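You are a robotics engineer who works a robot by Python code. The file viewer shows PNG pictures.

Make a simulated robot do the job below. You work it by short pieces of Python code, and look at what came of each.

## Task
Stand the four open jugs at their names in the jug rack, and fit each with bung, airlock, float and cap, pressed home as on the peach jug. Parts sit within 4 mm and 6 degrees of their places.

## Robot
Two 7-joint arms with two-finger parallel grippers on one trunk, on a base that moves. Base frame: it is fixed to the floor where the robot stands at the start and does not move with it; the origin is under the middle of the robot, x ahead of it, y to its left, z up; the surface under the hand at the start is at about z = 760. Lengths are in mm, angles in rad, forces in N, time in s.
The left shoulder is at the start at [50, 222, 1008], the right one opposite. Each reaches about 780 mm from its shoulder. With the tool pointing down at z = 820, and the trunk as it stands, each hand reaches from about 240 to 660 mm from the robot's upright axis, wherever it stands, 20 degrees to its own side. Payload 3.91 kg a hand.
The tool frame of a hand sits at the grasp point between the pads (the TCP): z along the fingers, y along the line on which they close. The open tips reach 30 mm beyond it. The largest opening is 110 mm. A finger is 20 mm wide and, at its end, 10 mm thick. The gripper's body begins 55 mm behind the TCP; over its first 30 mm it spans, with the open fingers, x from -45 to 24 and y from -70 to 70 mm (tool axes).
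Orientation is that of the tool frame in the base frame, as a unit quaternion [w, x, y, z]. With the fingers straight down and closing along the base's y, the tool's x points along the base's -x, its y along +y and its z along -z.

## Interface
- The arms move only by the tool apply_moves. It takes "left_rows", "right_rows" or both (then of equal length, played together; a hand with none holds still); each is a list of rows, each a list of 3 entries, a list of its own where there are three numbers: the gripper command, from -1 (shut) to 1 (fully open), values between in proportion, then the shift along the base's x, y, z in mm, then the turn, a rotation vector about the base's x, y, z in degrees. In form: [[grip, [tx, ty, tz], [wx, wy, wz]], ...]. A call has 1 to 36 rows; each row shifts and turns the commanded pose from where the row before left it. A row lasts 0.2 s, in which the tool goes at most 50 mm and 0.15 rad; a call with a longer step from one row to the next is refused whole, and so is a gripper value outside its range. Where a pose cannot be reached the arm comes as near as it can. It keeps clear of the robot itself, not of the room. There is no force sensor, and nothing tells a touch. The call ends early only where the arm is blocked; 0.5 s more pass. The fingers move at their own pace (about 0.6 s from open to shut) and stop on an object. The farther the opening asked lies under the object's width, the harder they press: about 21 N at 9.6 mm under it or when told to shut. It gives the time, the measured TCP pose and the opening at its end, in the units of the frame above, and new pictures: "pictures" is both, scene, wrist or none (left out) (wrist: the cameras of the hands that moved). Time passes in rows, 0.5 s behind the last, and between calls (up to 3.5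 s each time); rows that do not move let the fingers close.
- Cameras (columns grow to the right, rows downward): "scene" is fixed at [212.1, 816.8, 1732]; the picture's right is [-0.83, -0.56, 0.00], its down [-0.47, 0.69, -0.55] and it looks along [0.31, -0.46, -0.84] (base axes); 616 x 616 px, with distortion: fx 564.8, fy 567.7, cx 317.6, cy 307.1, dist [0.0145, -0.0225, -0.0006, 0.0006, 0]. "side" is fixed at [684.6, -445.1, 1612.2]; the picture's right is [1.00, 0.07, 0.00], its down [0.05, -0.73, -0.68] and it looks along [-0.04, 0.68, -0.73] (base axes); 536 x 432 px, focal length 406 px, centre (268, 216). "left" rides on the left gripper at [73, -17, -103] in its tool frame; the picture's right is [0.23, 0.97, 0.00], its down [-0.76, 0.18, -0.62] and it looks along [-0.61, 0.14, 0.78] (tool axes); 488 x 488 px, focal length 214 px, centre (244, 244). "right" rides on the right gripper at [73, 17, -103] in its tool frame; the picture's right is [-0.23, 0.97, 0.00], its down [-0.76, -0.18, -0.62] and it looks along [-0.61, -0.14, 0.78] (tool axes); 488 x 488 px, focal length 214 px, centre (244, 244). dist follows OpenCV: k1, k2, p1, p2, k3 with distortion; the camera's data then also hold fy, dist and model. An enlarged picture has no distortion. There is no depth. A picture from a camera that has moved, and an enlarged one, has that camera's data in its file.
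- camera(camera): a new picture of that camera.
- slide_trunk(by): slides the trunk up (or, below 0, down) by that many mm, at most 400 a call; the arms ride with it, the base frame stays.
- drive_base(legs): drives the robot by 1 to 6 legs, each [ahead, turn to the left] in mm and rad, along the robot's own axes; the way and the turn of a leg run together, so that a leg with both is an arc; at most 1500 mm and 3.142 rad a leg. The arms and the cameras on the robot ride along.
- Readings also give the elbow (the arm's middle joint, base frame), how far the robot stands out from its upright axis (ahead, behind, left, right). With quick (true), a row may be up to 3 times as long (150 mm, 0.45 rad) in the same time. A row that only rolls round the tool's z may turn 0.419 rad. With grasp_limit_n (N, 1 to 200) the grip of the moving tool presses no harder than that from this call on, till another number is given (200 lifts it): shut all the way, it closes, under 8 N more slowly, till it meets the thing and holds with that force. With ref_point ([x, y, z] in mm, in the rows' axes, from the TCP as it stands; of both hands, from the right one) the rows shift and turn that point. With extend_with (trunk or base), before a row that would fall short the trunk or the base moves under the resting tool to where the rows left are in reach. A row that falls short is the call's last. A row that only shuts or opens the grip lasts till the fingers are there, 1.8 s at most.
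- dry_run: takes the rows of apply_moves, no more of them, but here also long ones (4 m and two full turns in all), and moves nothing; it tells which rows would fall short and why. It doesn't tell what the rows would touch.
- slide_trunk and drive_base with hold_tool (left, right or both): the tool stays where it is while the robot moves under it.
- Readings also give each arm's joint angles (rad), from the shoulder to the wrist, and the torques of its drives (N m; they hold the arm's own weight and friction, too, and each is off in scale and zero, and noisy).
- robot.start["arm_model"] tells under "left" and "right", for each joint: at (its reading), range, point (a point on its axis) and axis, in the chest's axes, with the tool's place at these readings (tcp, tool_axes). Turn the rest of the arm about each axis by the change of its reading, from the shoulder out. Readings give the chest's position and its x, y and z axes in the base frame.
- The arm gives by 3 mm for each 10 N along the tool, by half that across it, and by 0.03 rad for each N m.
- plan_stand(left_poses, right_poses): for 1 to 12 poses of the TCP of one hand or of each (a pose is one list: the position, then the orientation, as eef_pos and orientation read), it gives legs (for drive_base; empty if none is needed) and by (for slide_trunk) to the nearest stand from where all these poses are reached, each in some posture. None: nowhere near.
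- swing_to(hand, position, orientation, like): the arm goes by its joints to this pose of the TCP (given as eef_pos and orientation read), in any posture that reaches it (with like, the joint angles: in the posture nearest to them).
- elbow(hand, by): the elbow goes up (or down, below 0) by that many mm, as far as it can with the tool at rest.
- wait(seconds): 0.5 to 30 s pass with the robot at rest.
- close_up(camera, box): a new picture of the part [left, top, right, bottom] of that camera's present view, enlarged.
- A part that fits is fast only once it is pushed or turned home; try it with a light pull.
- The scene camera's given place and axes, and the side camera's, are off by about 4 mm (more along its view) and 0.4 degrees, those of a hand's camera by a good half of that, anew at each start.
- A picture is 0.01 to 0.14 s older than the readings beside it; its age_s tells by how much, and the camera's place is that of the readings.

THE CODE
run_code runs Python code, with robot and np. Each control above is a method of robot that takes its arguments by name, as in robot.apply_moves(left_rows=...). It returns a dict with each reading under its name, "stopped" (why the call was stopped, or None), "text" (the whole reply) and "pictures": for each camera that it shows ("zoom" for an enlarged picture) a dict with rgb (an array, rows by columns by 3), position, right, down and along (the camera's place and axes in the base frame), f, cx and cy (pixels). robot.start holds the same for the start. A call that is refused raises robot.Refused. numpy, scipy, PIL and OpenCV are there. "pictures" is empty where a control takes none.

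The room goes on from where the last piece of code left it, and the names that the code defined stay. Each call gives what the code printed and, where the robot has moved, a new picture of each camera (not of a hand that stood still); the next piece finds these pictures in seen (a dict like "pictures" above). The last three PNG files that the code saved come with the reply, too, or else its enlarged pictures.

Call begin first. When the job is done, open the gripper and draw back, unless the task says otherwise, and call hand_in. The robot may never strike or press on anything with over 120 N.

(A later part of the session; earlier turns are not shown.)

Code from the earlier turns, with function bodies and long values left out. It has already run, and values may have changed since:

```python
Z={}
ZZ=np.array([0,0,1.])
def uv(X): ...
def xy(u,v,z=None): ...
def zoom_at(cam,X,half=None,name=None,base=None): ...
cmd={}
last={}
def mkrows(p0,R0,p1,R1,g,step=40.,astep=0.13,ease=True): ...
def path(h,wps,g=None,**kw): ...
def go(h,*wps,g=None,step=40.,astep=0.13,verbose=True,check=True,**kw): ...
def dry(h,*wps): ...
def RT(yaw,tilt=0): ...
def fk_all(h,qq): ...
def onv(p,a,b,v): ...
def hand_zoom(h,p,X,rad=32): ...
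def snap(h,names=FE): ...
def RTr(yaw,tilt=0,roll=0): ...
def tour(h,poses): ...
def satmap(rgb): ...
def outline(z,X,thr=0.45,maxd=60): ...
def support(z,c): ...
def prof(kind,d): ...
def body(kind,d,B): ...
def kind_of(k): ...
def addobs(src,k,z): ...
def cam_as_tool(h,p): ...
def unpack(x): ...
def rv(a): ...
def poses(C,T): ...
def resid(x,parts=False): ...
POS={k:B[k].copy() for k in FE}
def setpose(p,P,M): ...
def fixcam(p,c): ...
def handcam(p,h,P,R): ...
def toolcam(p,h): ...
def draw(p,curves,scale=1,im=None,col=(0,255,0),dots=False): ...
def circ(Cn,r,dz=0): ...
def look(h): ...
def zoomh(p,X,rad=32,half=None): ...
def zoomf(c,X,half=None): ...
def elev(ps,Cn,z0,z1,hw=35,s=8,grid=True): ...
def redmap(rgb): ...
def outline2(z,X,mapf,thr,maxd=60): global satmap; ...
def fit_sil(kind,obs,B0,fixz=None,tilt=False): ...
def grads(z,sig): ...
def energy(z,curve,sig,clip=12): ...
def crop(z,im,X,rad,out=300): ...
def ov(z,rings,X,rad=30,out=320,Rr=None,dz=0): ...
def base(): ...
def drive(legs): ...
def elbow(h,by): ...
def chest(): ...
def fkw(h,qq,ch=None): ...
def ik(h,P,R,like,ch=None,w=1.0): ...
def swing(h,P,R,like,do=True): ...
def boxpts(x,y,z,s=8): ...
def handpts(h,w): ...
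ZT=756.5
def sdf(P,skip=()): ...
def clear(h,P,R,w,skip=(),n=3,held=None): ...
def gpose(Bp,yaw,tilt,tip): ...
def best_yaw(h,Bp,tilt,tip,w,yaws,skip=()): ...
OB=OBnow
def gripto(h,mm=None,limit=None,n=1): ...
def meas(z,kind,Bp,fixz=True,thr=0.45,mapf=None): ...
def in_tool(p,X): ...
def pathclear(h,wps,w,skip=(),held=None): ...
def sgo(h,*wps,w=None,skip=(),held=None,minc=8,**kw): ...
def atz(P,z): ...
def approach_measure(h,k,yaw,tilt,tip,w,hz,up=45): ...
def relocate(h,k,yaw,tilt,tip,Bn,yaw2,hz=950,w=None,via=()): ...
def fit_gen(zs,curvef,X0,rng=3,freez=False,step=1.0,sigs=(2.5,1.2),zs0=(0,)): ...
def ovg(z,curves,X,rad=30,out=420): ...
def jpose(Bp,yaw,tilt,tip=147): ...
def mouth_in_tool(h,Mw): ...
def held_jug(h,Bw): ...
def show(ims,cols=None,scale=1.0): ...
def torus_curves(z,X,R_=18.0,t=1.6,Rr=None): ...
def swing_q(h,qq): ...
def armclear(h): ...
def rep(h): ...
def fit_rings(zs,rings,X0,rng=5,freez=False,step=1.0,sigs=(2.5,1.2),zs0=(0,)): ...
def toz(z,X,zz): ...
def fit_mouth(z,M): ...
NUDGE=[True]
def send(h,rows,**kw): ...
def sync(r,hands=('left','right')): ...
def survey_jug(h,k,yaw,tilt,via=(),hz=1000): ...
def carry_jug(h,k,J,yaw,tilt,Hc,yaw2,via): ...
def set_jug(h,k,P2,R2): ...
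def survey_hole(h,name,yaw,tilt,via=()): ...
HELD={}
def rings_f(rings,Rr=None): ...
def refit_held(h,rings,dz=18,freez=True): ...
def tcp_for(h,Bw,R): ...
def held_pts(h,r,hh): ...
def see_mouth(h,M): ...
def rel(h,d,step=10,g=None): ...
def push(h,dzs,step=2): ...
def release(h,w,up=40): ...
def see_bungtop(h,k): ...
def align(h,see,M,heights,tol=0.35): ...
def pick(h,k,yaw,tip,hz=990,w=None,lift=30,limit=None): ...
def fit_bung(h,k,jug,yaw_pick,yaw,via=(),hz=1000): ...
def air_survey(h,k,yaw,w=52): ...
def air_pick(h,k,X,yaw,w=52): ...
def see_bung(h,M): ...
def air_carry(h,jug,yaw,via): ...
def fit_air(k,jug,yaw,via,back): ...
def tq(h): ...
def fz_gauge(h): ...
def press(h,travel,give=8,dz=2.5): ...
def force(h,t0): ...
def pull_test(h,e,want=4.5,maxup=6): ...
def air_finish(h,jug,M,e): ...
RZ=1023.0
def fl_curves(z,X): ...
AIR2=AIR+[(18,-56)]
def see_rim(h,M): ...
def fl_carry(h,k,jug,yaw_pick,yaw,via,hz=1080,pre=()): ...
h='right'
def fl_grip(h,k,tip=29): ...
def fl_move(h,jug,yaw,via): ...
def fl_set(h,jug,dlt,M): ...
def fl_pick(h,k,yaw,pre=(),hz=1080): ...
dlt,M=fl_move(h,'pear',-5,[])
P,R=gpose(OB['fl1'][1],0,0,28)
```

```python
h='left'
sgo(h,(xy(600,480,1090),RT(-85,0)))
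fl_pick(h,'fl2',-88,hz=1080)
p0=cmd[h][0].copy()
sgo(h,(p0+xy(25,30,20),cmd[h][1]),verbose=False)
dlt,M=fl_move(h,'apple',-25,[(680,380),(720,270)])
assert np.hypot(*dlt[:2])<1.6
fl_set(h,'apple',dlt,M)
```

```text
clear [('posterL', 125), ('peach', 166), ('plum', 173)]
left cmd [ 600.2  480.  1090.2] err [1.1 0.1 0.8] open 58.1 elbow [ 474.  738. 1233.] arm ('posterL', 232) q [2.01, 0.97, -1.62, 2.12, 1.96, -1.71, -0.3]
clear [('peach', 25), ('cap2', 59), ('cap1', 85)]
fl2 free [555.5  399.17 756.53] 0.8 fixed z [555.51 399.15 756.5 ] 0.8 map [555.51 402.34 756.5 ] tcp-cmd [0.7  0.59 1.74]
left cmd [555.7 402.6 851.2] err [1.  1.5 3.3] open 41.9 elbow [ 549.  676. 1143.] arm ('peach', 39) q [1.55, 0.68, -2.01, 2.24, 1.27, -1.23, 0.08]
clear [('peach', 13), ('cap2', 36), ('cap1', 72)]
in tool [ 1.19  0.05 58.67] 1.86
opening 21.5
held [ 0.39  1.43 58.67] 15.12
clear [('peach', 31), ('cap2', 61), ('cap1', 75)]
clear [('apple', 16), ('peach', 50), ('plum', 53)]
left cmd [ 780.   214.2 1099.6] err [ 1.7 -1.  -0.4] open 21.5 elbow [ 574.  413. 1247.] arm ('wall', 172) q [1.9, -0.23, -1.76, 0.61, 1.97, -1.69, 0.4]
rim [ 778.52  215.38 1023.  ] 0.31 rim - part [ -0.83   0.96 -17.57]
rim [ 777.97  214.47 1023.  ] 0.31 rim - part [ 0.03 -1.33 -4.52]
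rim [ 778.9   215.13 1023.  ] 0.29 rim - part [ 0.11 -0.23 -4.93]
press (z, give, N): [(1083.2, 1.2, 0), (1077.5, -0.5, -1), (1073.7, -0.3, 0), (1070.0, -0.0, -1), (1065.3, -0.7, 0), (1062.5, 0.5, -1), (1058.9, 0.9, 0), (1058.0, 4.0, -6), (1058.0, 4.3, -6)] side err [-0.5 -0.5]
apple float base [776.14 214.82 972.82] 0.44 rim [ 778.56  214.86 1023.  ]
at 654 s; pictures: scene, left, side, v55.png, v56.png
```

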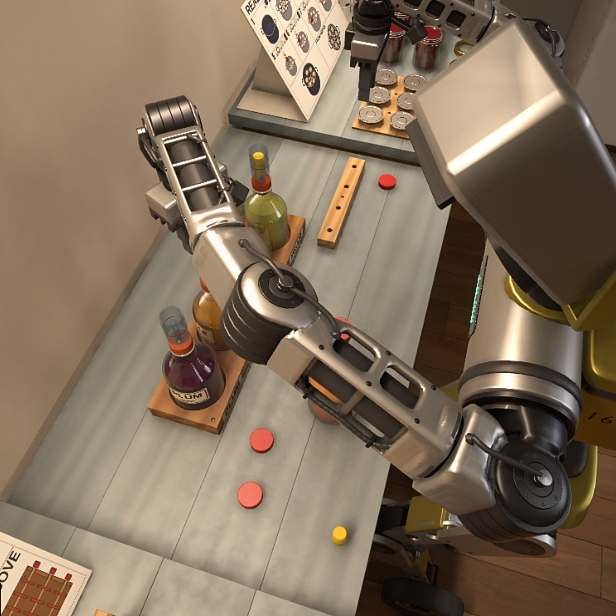

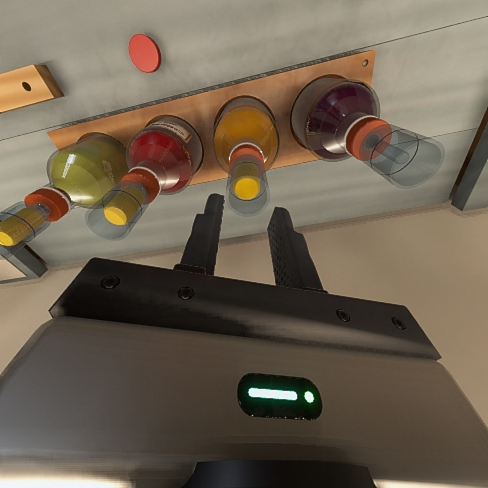

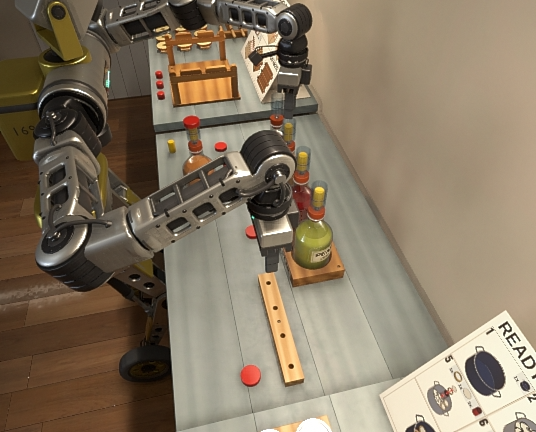

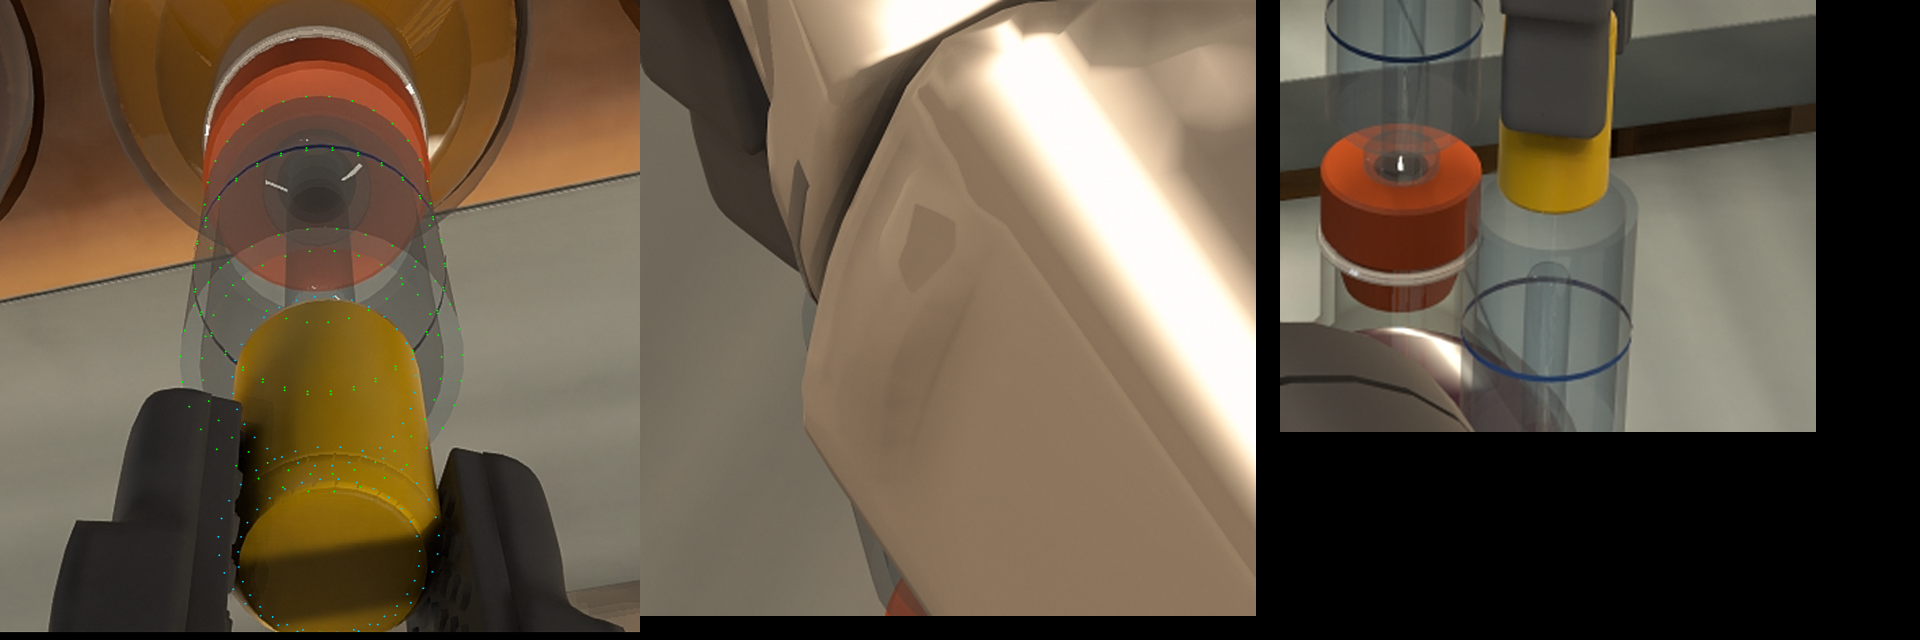

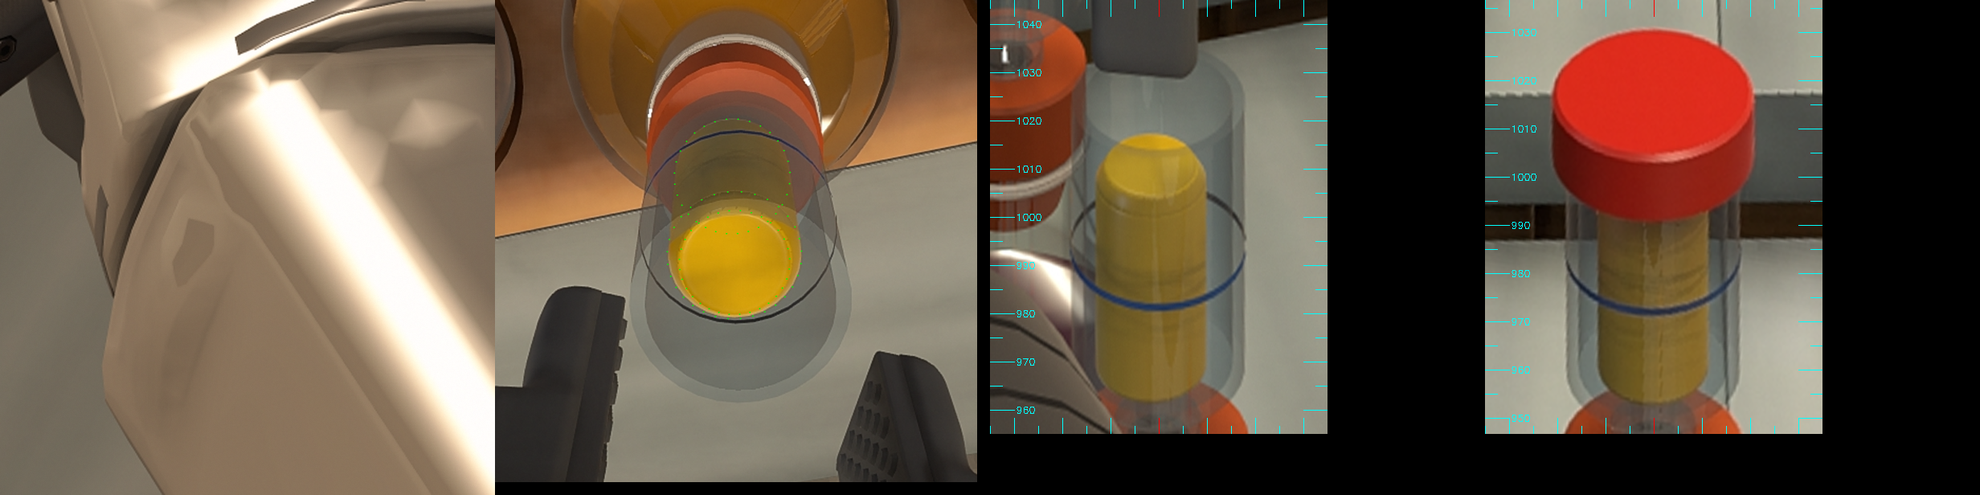

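```python
sgo(h,(atz(cmd[h][0],1100),cmd[h][1]),(xy(680,400,1100),RT(-10,0)),(xy(600,530,1080),RT(0,0)))
drive([[-62,0]])
fl_pick(h,'fl1',0,hz=1000)
R=RT(-10,0);M=np.r_[POS['plum_rim'][:2],RZ];Pt=tcp_for(h,M+[0,0,18],R)
print(dry(h,(xy(520,520,900),R),(xy(600,500,1100),R),(Pt,R),(Pt-[0,0,45],R)))
```

```text
clear [('apple', 35), ('plum', 48), ('cherry', 86)]
left cmd [ 599.7  530.  1079.6] err [-1.5 -0.1 -1.8] open 34.4 elbow [ 428.  763. 1241.] arm ('posterL', 222) q [2.22, 1.12, -1.9, 2.15, 1.94, -1.64, 1.0]
stopped: None base [191.11 278.73  -0.26]
clear [('tabL', 81), ('peach', 116), ('cap1', 140)]
fl1 free [463.33 513.11 755.23] 0.75 fixed z [462.76 512.98 756.5 ] 1.08 map [462.48 515.37 756.5 ] tcp-cmd [-0.22 -0.32  0.25]
left cmd [462.6 514.6 849.6] err [ 0.3 -1.5 -1.8] open 42.4 elbow [ 378.  768. 1155.] arm ('peach', 158) q [1.62, 1.15, -2.18, 2.4, 1.15, -1.18, 1.34]
clear [('tabL', 75), ('peach', 109), ('table', 117)]
in tool [ 1.51 -1.51 58.02] 2.56
opening 21.5
held [ 0.63  0.76 58.02] 3.31
every row is in reach
at 665 s; pictures: scene, right, left, side, 1417_zoom.png, 1423_zoom.png, 1427_zoom.png
```

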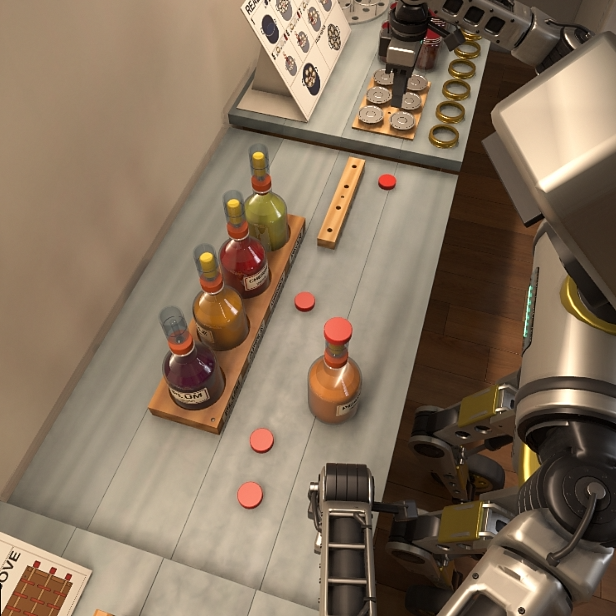

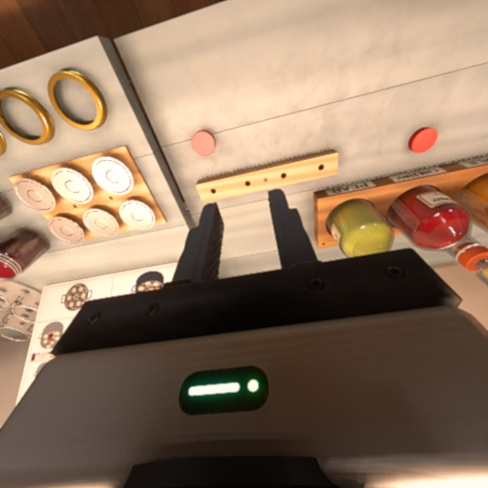

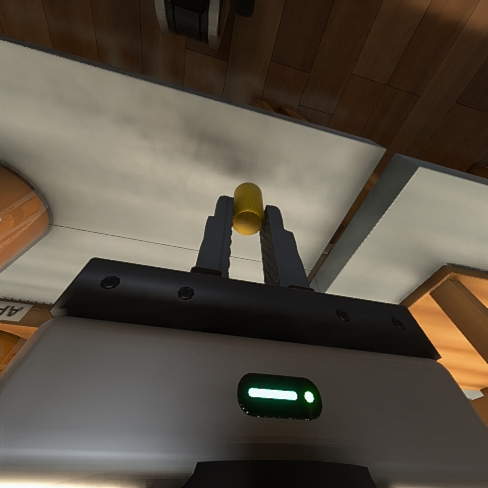

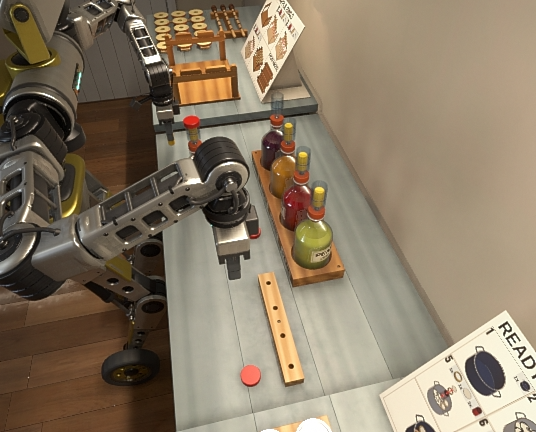

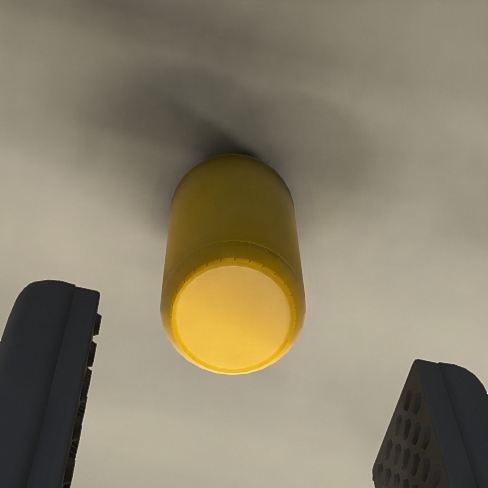

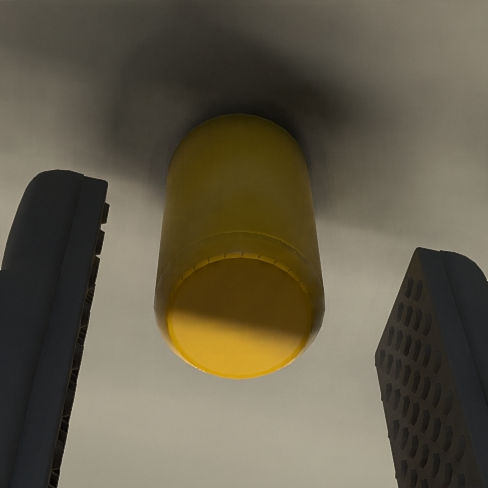

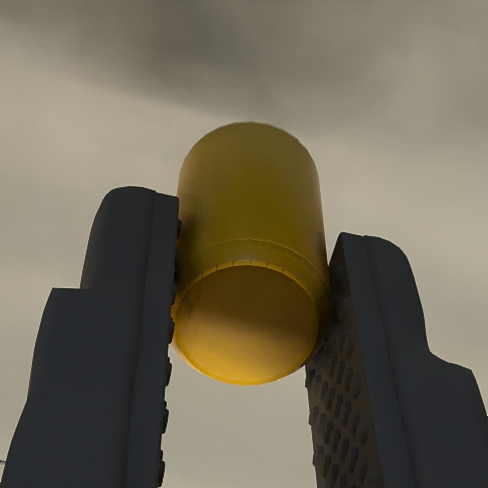

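```python
sgo(h,(xy(520,520,900),R),(xy(560,500,1100),R),held=held_pts(h,12,40))
drive([[63,0]])
dlt,M=fl_move(h,'plum',-10,[])
assert np.hypot(*dlt[:2])<1.6
def fl_set(h,jug,dlt,M):
    travel=-dlt[2]+HELD[h]['T'][2]-34.5
    e=press(h,travel,give=6,dz=4);assert e<5
    zb=zoomf('side',M-[0,0,10],half=22)
    NUDGE[0]=False;gripto(h,34);NUDGE[0]=True;robot.wait(seconds=1.0)
    rel(h,[0,0,25],10);HELD.pop(h)
    p=look(h);z=zoomh(p,M-[0,0,25],rad=45);Bw=M-[0,0,53]
    X,ee=fit_gen([z],fl_curves,Bw,rng=3.5,step=0.7,freez=True);print(jug,'float base',uv(X),round(ee,2),'rim',uv(M))
    show([zb,ovg(z,fl_curves(z,X),M-[0,0,25],rad=42,out=600),elev([zoomf('side',M-[0,0,25],half=24)],M,955,1045,s=6),elev([fixcam(Z['side0_peach'],'side')],xy(536.5,286.2,0),946.7,1036.7,s=6)])
fl_set(h,'plum',dlt,M)
```

```text
clear [('tabL', 92), ('cap1', 104), ('peach', 113)]
left cmd [ 560.8  500.5 1100.2] err [3.1 2.1 0.6] open 21.5 elbow [ 403.  739. 1248.] arm ('posterL', 270) q [2.1, 0.98, -1.74, 2.02, 1.96, -1.7, 0.87]
stopped: None base [255.55 278.05  -0.2 ]
clear [('plum', 16), ('apple', 96), ('posterL', 153)]
left cmd [ 779.8  339.8 1098.8] err [-0.3  0.9 -0.4] open 21.5 elbow [ 589.  549. 1260.] arm ('wall', 173) q [1.92, 0.23, -1.72, 1.13, 1.91, -1.66, 0.71]
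rim [ 778.81  340.57 1023.  ] 0.35 rim - part [  0.39  -1.04 -17.82]
rim [ 779.57  340.41 1023.  ] 0.3 rim - part [ 1.26 -0.44 -4.74]
rim [ 779.49  339.89 1023.  ] 0.31 rim - part [-0.16  0.11 -5.37]
press (z, give, N): [(1081.6, 0.6, 0), (1078.6, 1.6, 0), (1074.6, 1.6, 0), (1070.7, 1.7, -1), (1066.6, 1.6, 0), (1062.3, 1.3, -1), (1059.8, 2.8, -1), (1056.9, 0.8, -1)] side err [-1.   1.5]
plum float base [779.33 340.23 972.95] 0.43 rim [ 779.49  340.24 1023.  ]
at 682 s; pictures: scene, right, left, side, v57.png, v58.png
```

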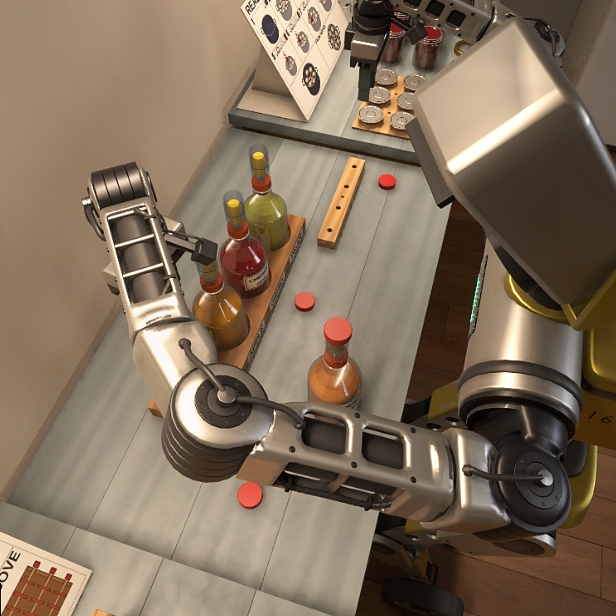

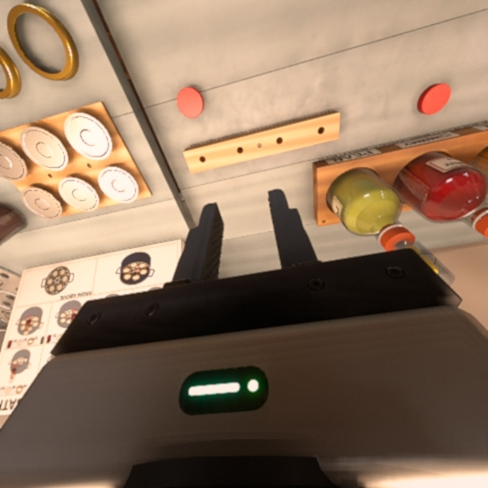

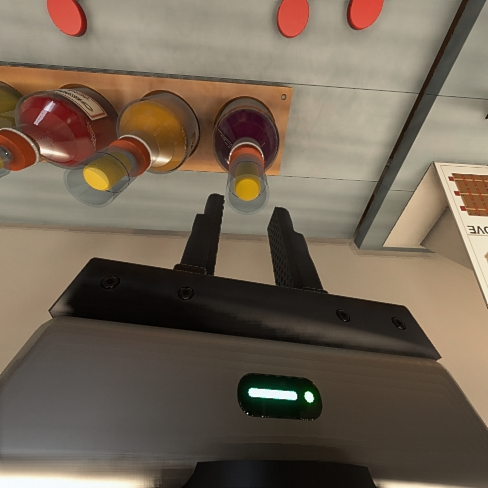

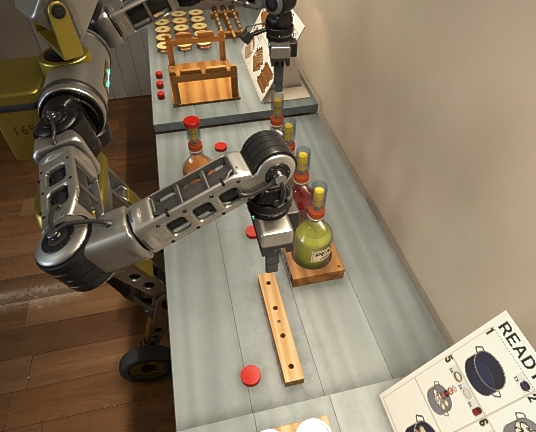

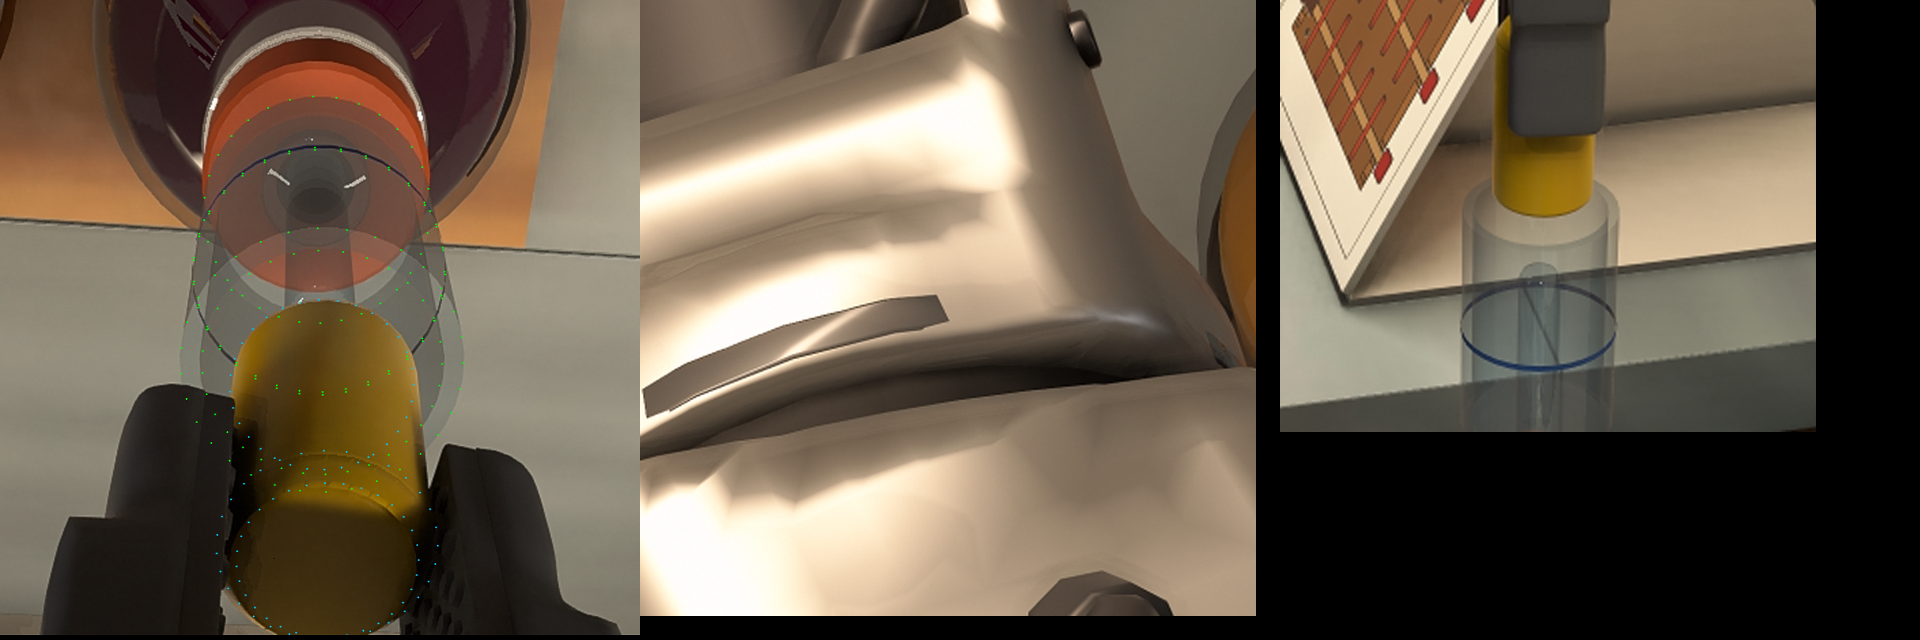

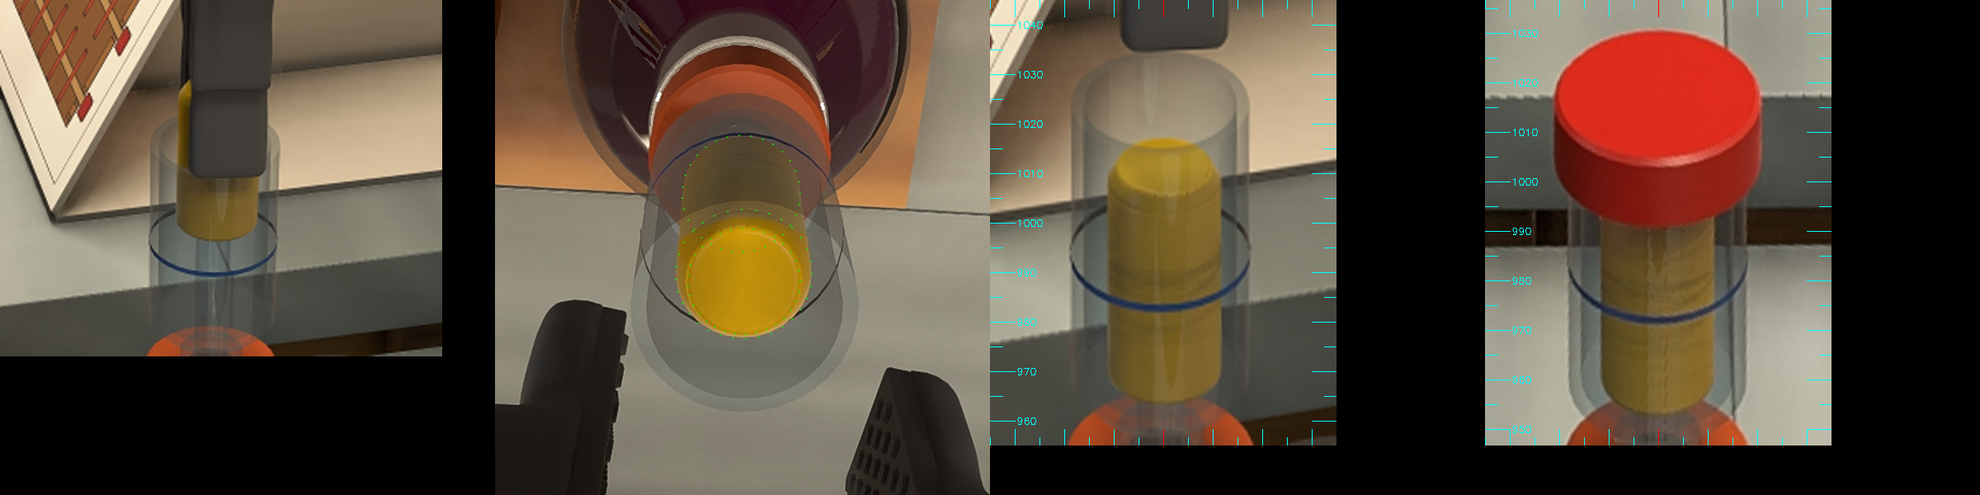

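```python
sgo(h,(atz(cmd[h][0],1100),cmd[h][1]),(xy(640,490,1000),RT(0,0)))
ims=[]
for w in [110,58,42,4]:
    o=gripto(h,w);p=robot.camera(camera=h)['pictures'][h];pt=toolcam(p,h);s=1
    z=toolcam(zoom_at(h,np.array([0,s*o/2,22.]),half=30,base=pt),h)
    im=draw(z,[np.array([[10,s*o/2+0.7,30],[-10,s*o/2+0.7,30],[-10,s*o/2+0.7,-30],[10,s*o/2+0.7,-30]])])
    im=draw(z,[np.array([[10,s*o/2+0.7,34],[-10,s*o/2+0.7,34]])],im=im,col=(255,0,0));ims.append(im)
gripto(h,58)
show(ims)
```

```text
clear [('plum', 22), ('apple', 85), ('posterL', 130)]
left cmd [639.1 490.  999.6] err [-2.6  0.1 -1.2] open 34.5 elbow [ 486.  734. 1216.] arm ('posterL', 174) q [1.91, 0.96, -1.87, 2.08, 1.73, -1.46, 1.08]
at 688 s; pictures: scene, left, side, v59.png
```

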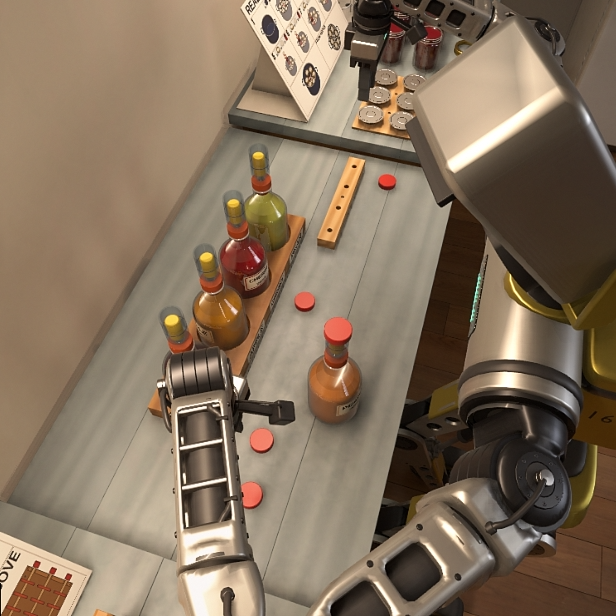

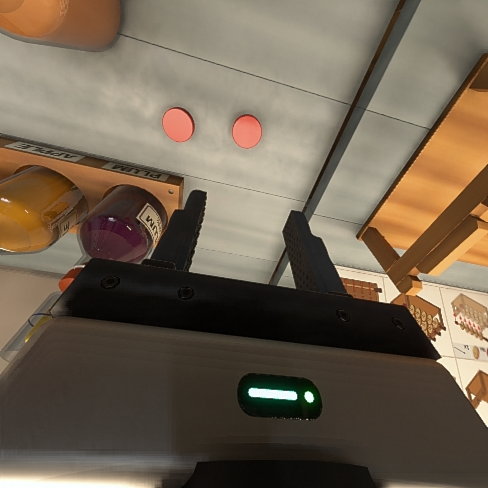

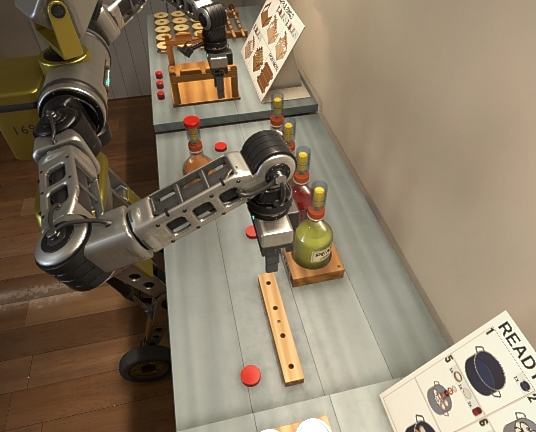

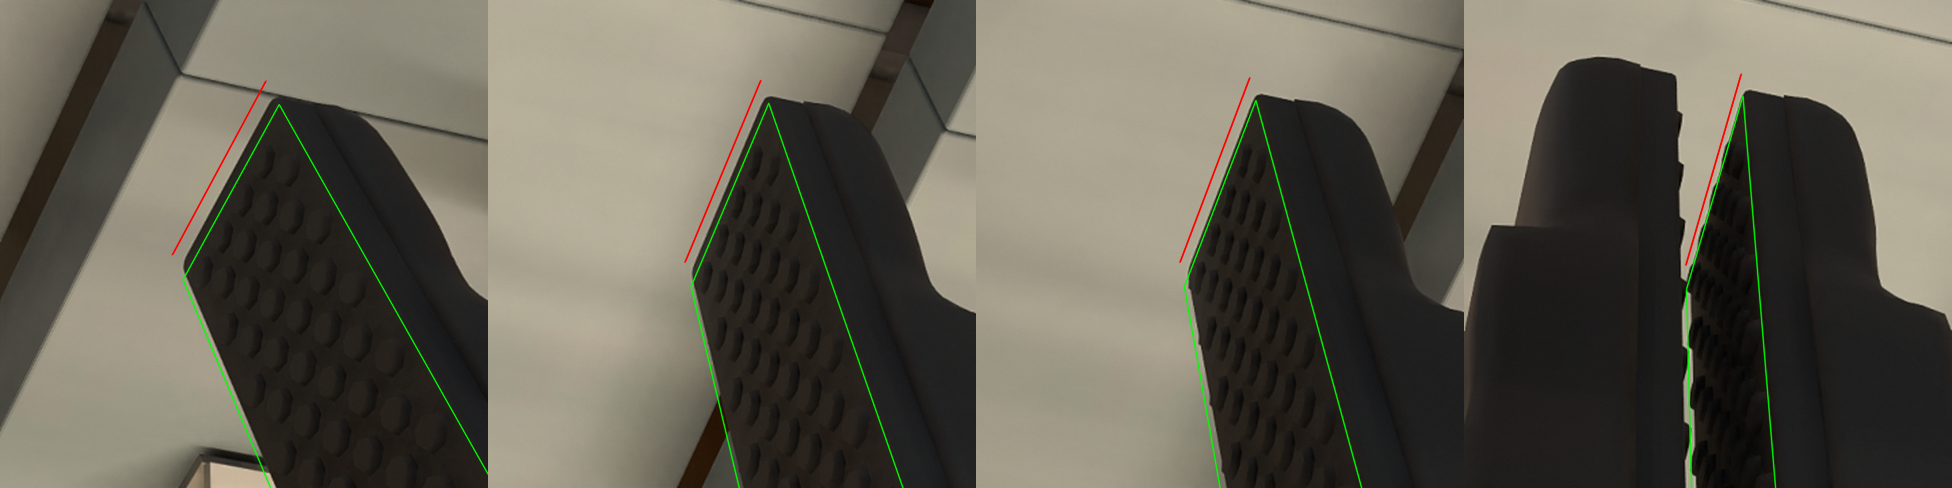

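```python
CAP=[(21,0),(21,12.0),(20.2,12.8)]
def cap_pick(h,k,yaw,pre=(),hz=1000):
    if pre: sgo(h,(atz(cmd[h][0],max(1090,cmd[h][0][2])),cmd[h][1]),*[(xy(u,v,1090),RT(yaw,0)) for u,v in pre],verbose=False)
    off,dz,z=approach_measure(h,k,yaw,0,4,60,hz,up=35);rep(h)
    P,R=gpose(OB[k][1],yaw,0,9);sgo(h,(P-off*0.7,R),step=12,w=60,skip=[k],verbose=False,minc=5)
    p=look(h);rel(h,[0,0,ZT+34.3-p['tcp'][2]],3)
    p=look(h);z0=zoomh(p,OB[k][1]+[0,0,6],rad=36);x,e=meas(z0,'cap',OB[k][1],True,thr=0.42,mapf=redmap);T=in_tool(p,x)
    xf,ef=meas(z0,'cap',OB[k][1],False,thr=0.42,mapf=redmap);print('in tool',T,round(e,2),'free',in_tool(p,xf),round(ef,2))
    assert e<3 and abs(T[0])<3 and abs(T[1])<2.5
    if ef<1.2: T=(T+in_tool(p,xf))/2
    NUDGE[0]=False;o=gripto(h);NUDGE[0]=True;print('opening',o);assert abs(o-42)<3
    rel(h,[0,0,30],10);T[1]=0;HELD[h]=dict(k=k,kind='cap',T=T);del OB[k]
    return refit_held(h,CAP,dz=6,freez=False)
def cross_check(h,M,cam):
    """sideways offset cap - airlock in one fixed camera's picture"""
    p=look(h);Bw=p['tcp']+p['R'].apply(HELD[h]['T']);z=zoomf(cam,M-[0,0,5],half=22 if cam=='side' else 28)
    d=M-z['position'];d[2]=0;d/=np.linalg.norm(d);rt=np.cross(d,ZZ)
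    Xa,ea=fit_gen([z],rings_f([(18.15,-29.6),(18.15,-30.6),(18,-56),(19.05,-70.6)]),M,rng=3,step=0.75)
    Xc,ec=fit_gen([z],rings_f(CAP),Bw,rng=3,step=0.75)
    print(cam,'airlock-cap sideways',round(float((Xa-Xc)@rt),2),'dir',uv(rt)[:2],round(ea,2),round(ec,2))
    im=draw(z,rings_f(AIR2)(z,Xa),scale=2,dots=True);im=draw(z,rings_f(CAP)(z,Xc),scale=2,im=im,col=(0,200,255),dots=True)
    return crop(z,im,M-[0,0,10],42,640)
def cap_move(h,jug,yaw,via):
    R=RT(yaw,0);M=np.r_[POS[jug+'_rim'][:2],RZ];Pt=tcp_for(h,M+[0,0,30],R)
    sgo(h,(atz(cmd[h][0],Pt[2]),cmd[h][1]),*[(xy(u,v,Pt[2]),R) for u,v in via],(Pt,R),held=held_pts(h,21,13))
    dlt,X,ims=align(h,see_rim,M,[14,5],tol=0.45)
    return dlt,M,ims
i0=cap_pick(h,'cap1',0)
dlt,M,ims=cap_move(h,'apple',-20,[(690,380),(720,270)])
show([i0,ims[-1],cross_check(h,M,'side')])
```

```text
clear [('cap2', 45), ('plum', 77), ('tabL', 86)]
cap1 free [623.62 490.51 757.09] 1.02 fixed z [623.87 490.55 756.5 ] 1.05 map [623.66 493.47 756.5 ] tcp-cmd [0.51 0.03 0.99]
left cmd [623.8 493.5 826.2] err [0.9 0.1 3.3] open 60.2 elbow [ 509.  720. 1150.] arm ('plum', 137) q [1.59, 0.89, -2.1, 2.01, 1.35, -1.11, 1.17]
clear [('cap2', 27), ('plum', 70), ('rack', 74)]
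in tool [ 0.08 -0.41 33.43] 1.13 free [-0.23 -0.35 34.01] 0.85
opening 41.5
held [-0.08  0.   33.72] -> [-0.59  0.56 33.72] 0.48
clear [('apple', 28), ('plum', 45), ('cap2', 56)]
left cmd [ 778.   214.5 1086.8] err [ 1.  -0.4  0.3] open 41.5 elbow [ 582.  426. 1238.] arm ('wall', 173) q [1.87, -0.19, -1.71, 0.69, 1.91, -1.67, 0.54]
rim [ 778.2   214.57 1023.  ] 0.29 rim - part [ -1.23  -0.17 -30.35]
rim [ 777.65  214.67 1023.  ] 0.27 rim - part [  0.09  -1.47 -13.85]
rim [ 777.86  215.04 1023.  ] 0.2 rim - part [-0.02  0.71 -5.65]
rim [ 778.55  215.1  1023.  ] 0.2 rim - part [ 0.79  0.49 -5.63]
rim [ 778.08  214.35 1023.  ] 0.22 rim - part [-0.66 -0.82 -6.15]
side airlock-cap sideways 0.97 dir [ 0.96 -0.29] 0.3 0.35
at 701 s; pictures: scene, left, side, v60.png
```

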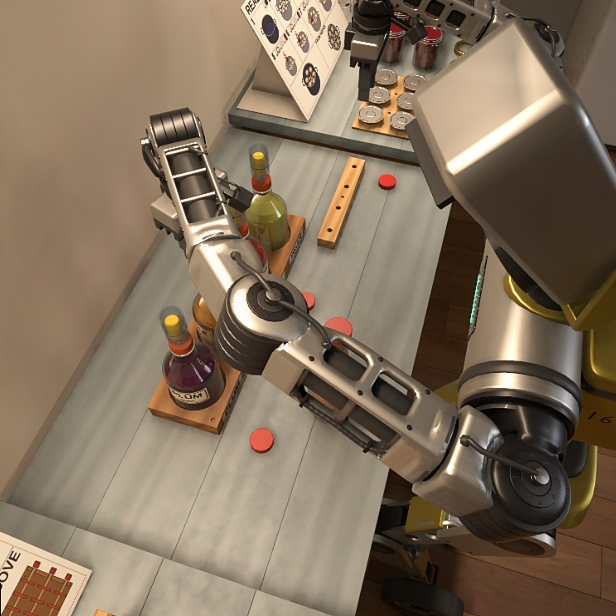

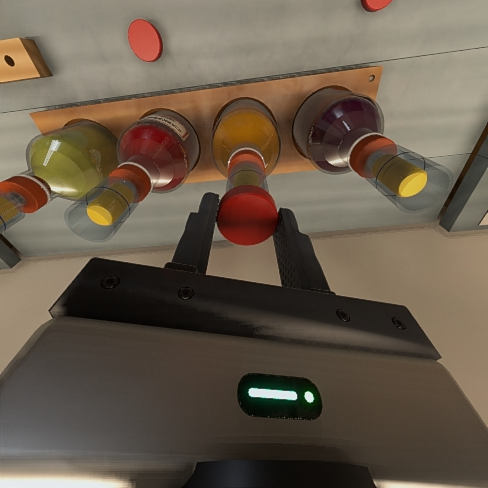

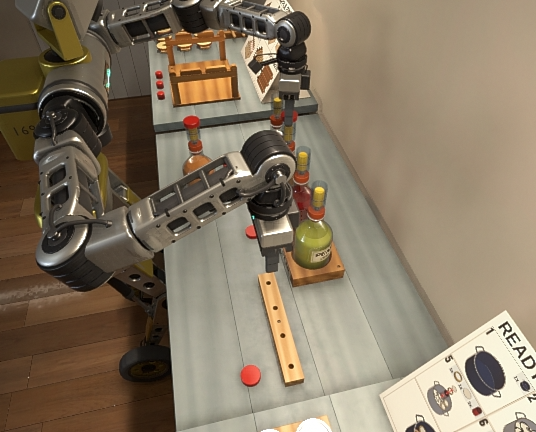

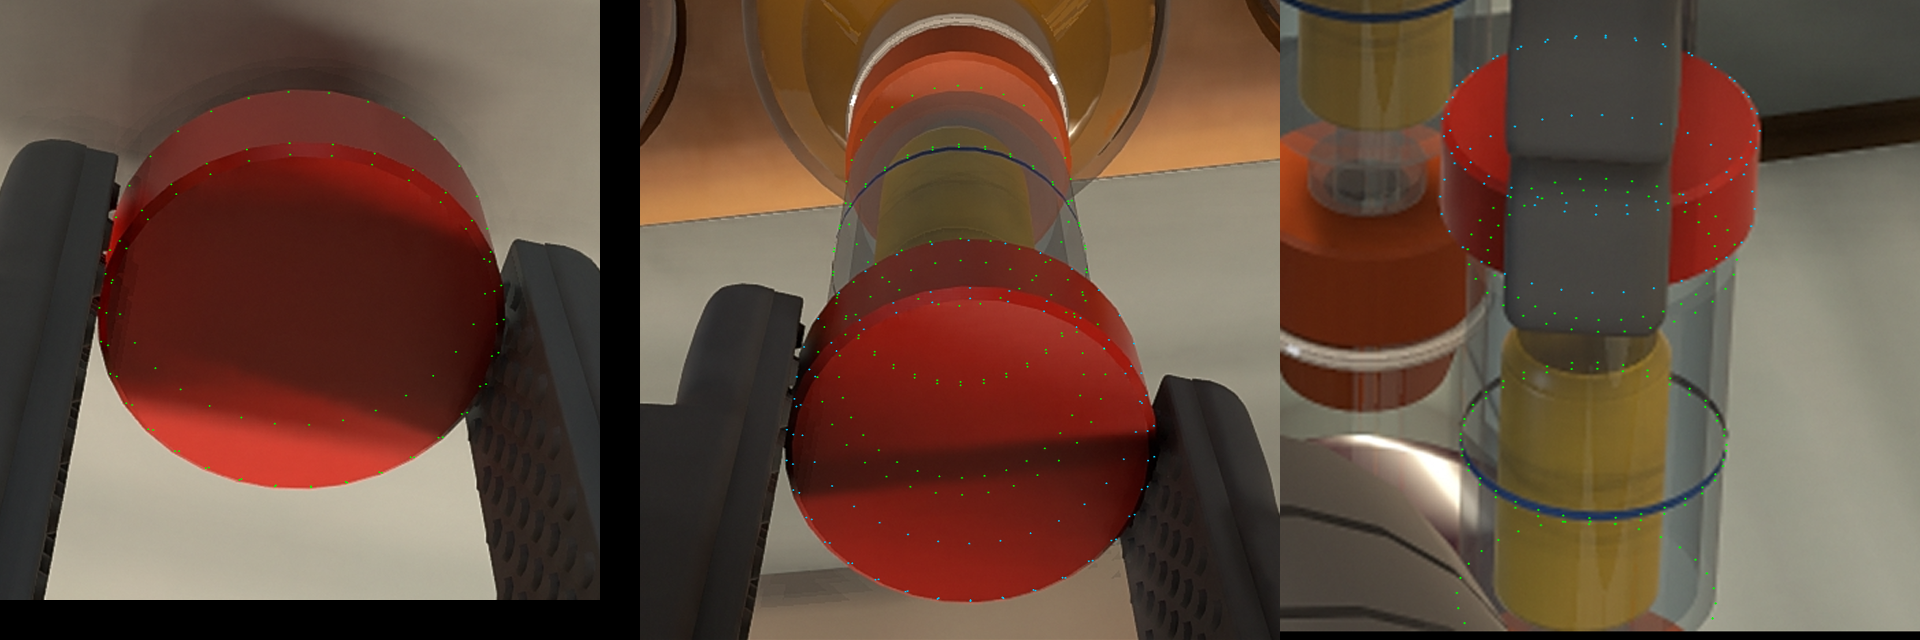

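```python
def side_off(h,M,cam):
    p=look(h);Bw=p['tcp']+p['R'].apply(HELD[h]['T']);z=zoomf(cam,M-[0,0,5],half=22 if cam=='side' else 28)
    d=M-z['position'];d[2]=0;d/=np.linalg.norm(d);rt=np.cross(d,ZZ)
    Xa,ea=fit_gen([z],rings_f([(18.15,-29.6),(18.15,-30.6),(18,-56),(19.05,-70.6)]),M,rng=3,step=0.75)
    Xc,ec=fit_gen([z],rings_f(CAP),Bw,rng=3,step=0.75)
    im=draw(z,rings_f(AIR2)(z,Xa),scale=2,dots=True);im=draw(z,rings_f(CAP)(z,Xc),scale=2,im=im,col=(0,200,255),dots=True)
    return float((Xa-Xc)@rt),rt,min(ea,ec),crop(z,im,M-[0,0,10],42,640)
def cap_centre(h,M,cam,tol=0.6,n=7):
    for i in range(n):
        dlt,X,im=see_rim(h,M);s,rt,e,im2=side_off(h,M,cam)
        d=dlt*[1,1,0]
        if e>0.2 and abs(s-d@rt)<2: d=d+rt*(s-d@rt)*0.6
        print('   fixed cam',round(s,2),round(e,2),'hand',round(float(dlt@rt),2),'-> offset',uv(d)[:2])
        if np.linalg.norm(d)<tol: break
        if i<n-1: rel(h,d*0.7)
    return np.r_[d[:2],dlt[2]],[im,im2]
dlt,ims=cap_centre(h,M,'side')
assert np.hypot(*dlt[:2])<1.0
e=press(h,-dlt[2]+20,give=8,dz=2)
print('cap bottom z',last[h+'_eef_pos'][2]-HELD[h]['T'][2])
show(ims+[zoomf('side',M-[0,0,10],half=22)])
```

```text
rim [ 777.69  214.18 1023.  ] 0.2 rim - part [-0.1   0.38 -6.12]
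   fixed cam 0.97 0.3 hand -0.21 -> offset [0.58 0.18]
rim [ 777.99  215.13 1023.  ] 0.2 rim - part [-0.4   0.21 -6.55]
   fixed cam 0.28 0.3 hand -0.45 -> offset [0.01 0.08]
press (z, give, N): [(1059.9, 0.3, 0), (1059.1, 1.5, 0), (1057.1, 1.5, 0), (1054.8, 1.2, 0), (1051.8, 0.2, 0), (1049.4, -0.2, 0), (1047.0, -0.6, 0), (1045.1, -0.5, 0), (1045.1, 1.5, -6), (1045.0, 3.4, -9), (1046.0, 6.4, -13), (1046.0, 8.4, -15)] side err [1.2 1.9]
cap bottom z 1012.2843170181626
at 707 s; pictures: scene, left, side, v61.png
```

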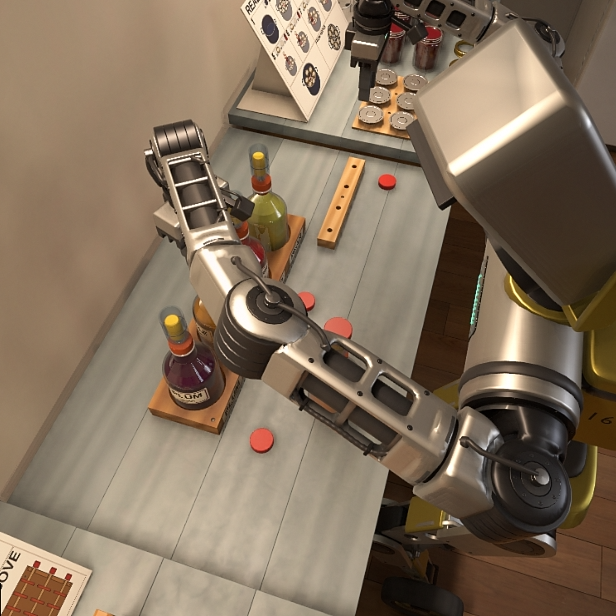

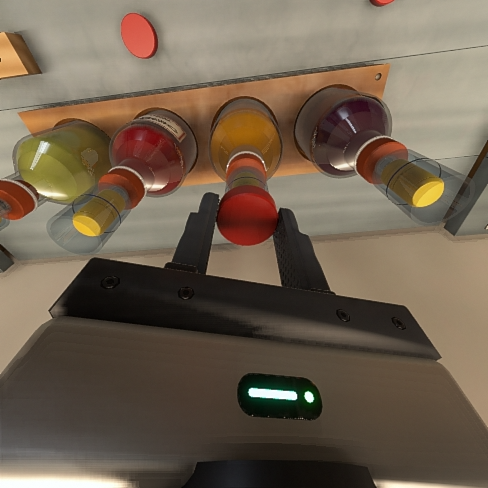

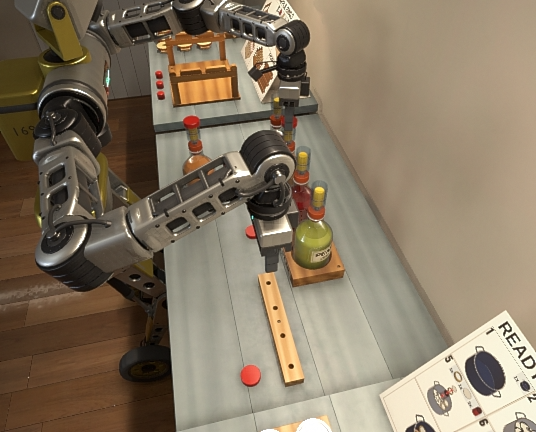

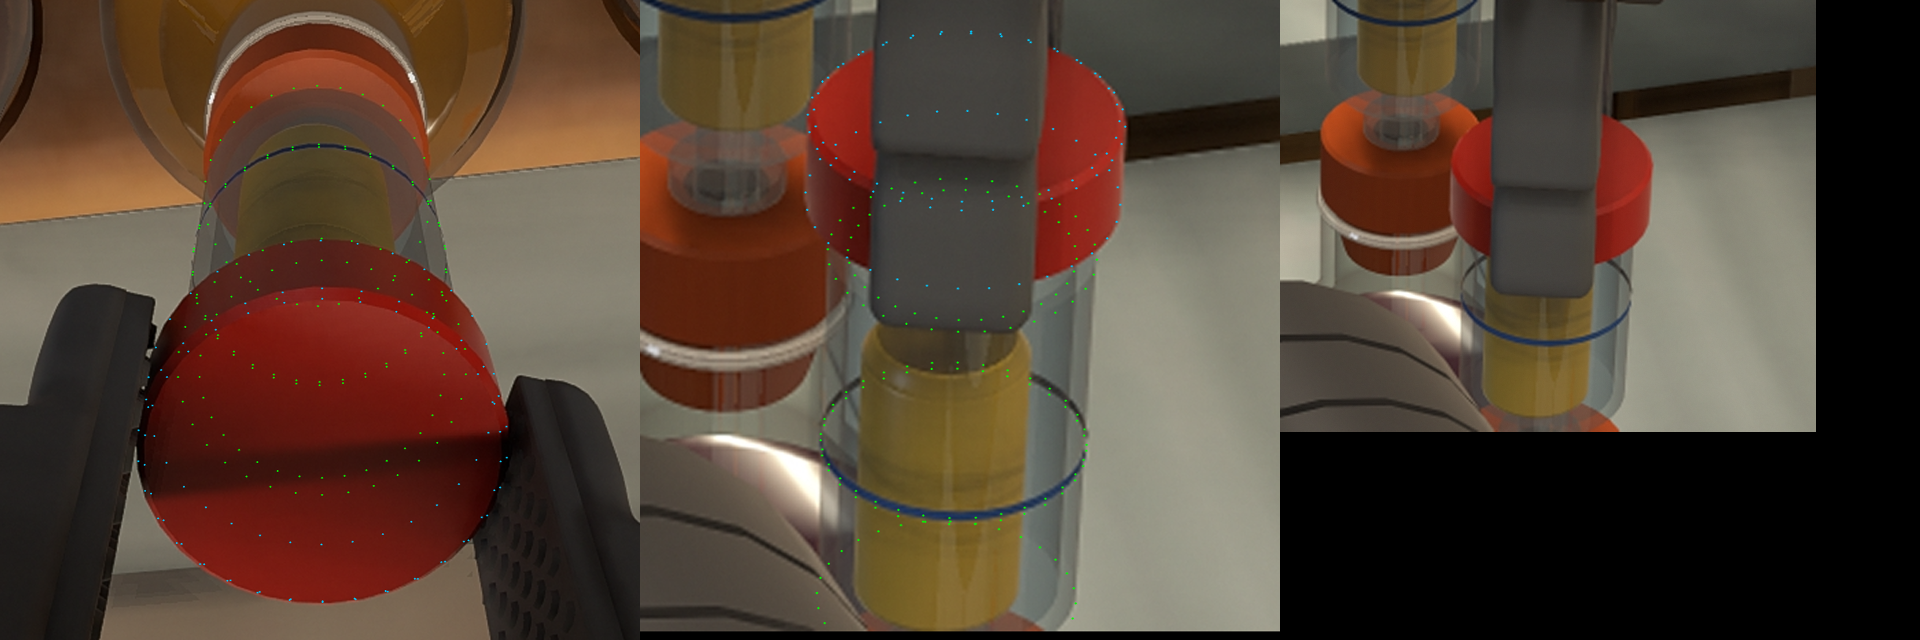

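```python
def cap_finish(h,jug,M,e):
    t0=pull_test(h,e,want=3.5,maxup=6)
    log=[]
    for i in range(8):
        rel(h,[0,0,-2],2);f=force(h,t0);log.append((last[h+'_eef_pos'][2],round(f,1)))
        if f<-13: break
    for i in range(10):
        rel(h,[0,0,1.5],2);f=force(h,t0);log.append((last[h+'_eef_pos'][2],round(f,1)))
        if f>-4: break
    print('re-press',log)
    release(h,60,up=35);OB[jug][0]='full'
    p=look(h);B0=M-[0,0,9.5];z=zoomh(p,B0,rad=40);X,ee=fit_gen([z],rings_f(CAP),B0,rng=2,step=0.5,freez=True,zs0=(-1.5,0,1.5));print(jug,'cap base',uv(X),round(ee,2))
    show([ov(z,CAP,X,rad=34,out=540),elev([zoomf('side',M-[0,0,25],half=26)],M,940,1045,s=6),elev([fixcam(Z['side0_peach'],'side')],xy(536.5,286.2,0),931.7,1036.7,s=6)])
cap_finish(h,'apple',M,e)
```

```text
pull (z, N): [(1046.0, -3.3), (1046.0, -3.8), (1046.0, -1.5), (1046.0, 0.6), (1046.1, 2.7), (1046.1, 4.8)]
re-press [(1046.0, 2.8), (1046.0, -4.2), (1046.0, -7.3), (1046.0, -11.0), (1045.9, -14.4), (1045.9, -11.5), (1045.9, -7.6), (1045.9, -4.7), (1045.9, -2.5)]
apple cap base [ 777.95  214.67 1013.13] 0.57
at 716 s; pictures: scene, left, side, v62.png
```

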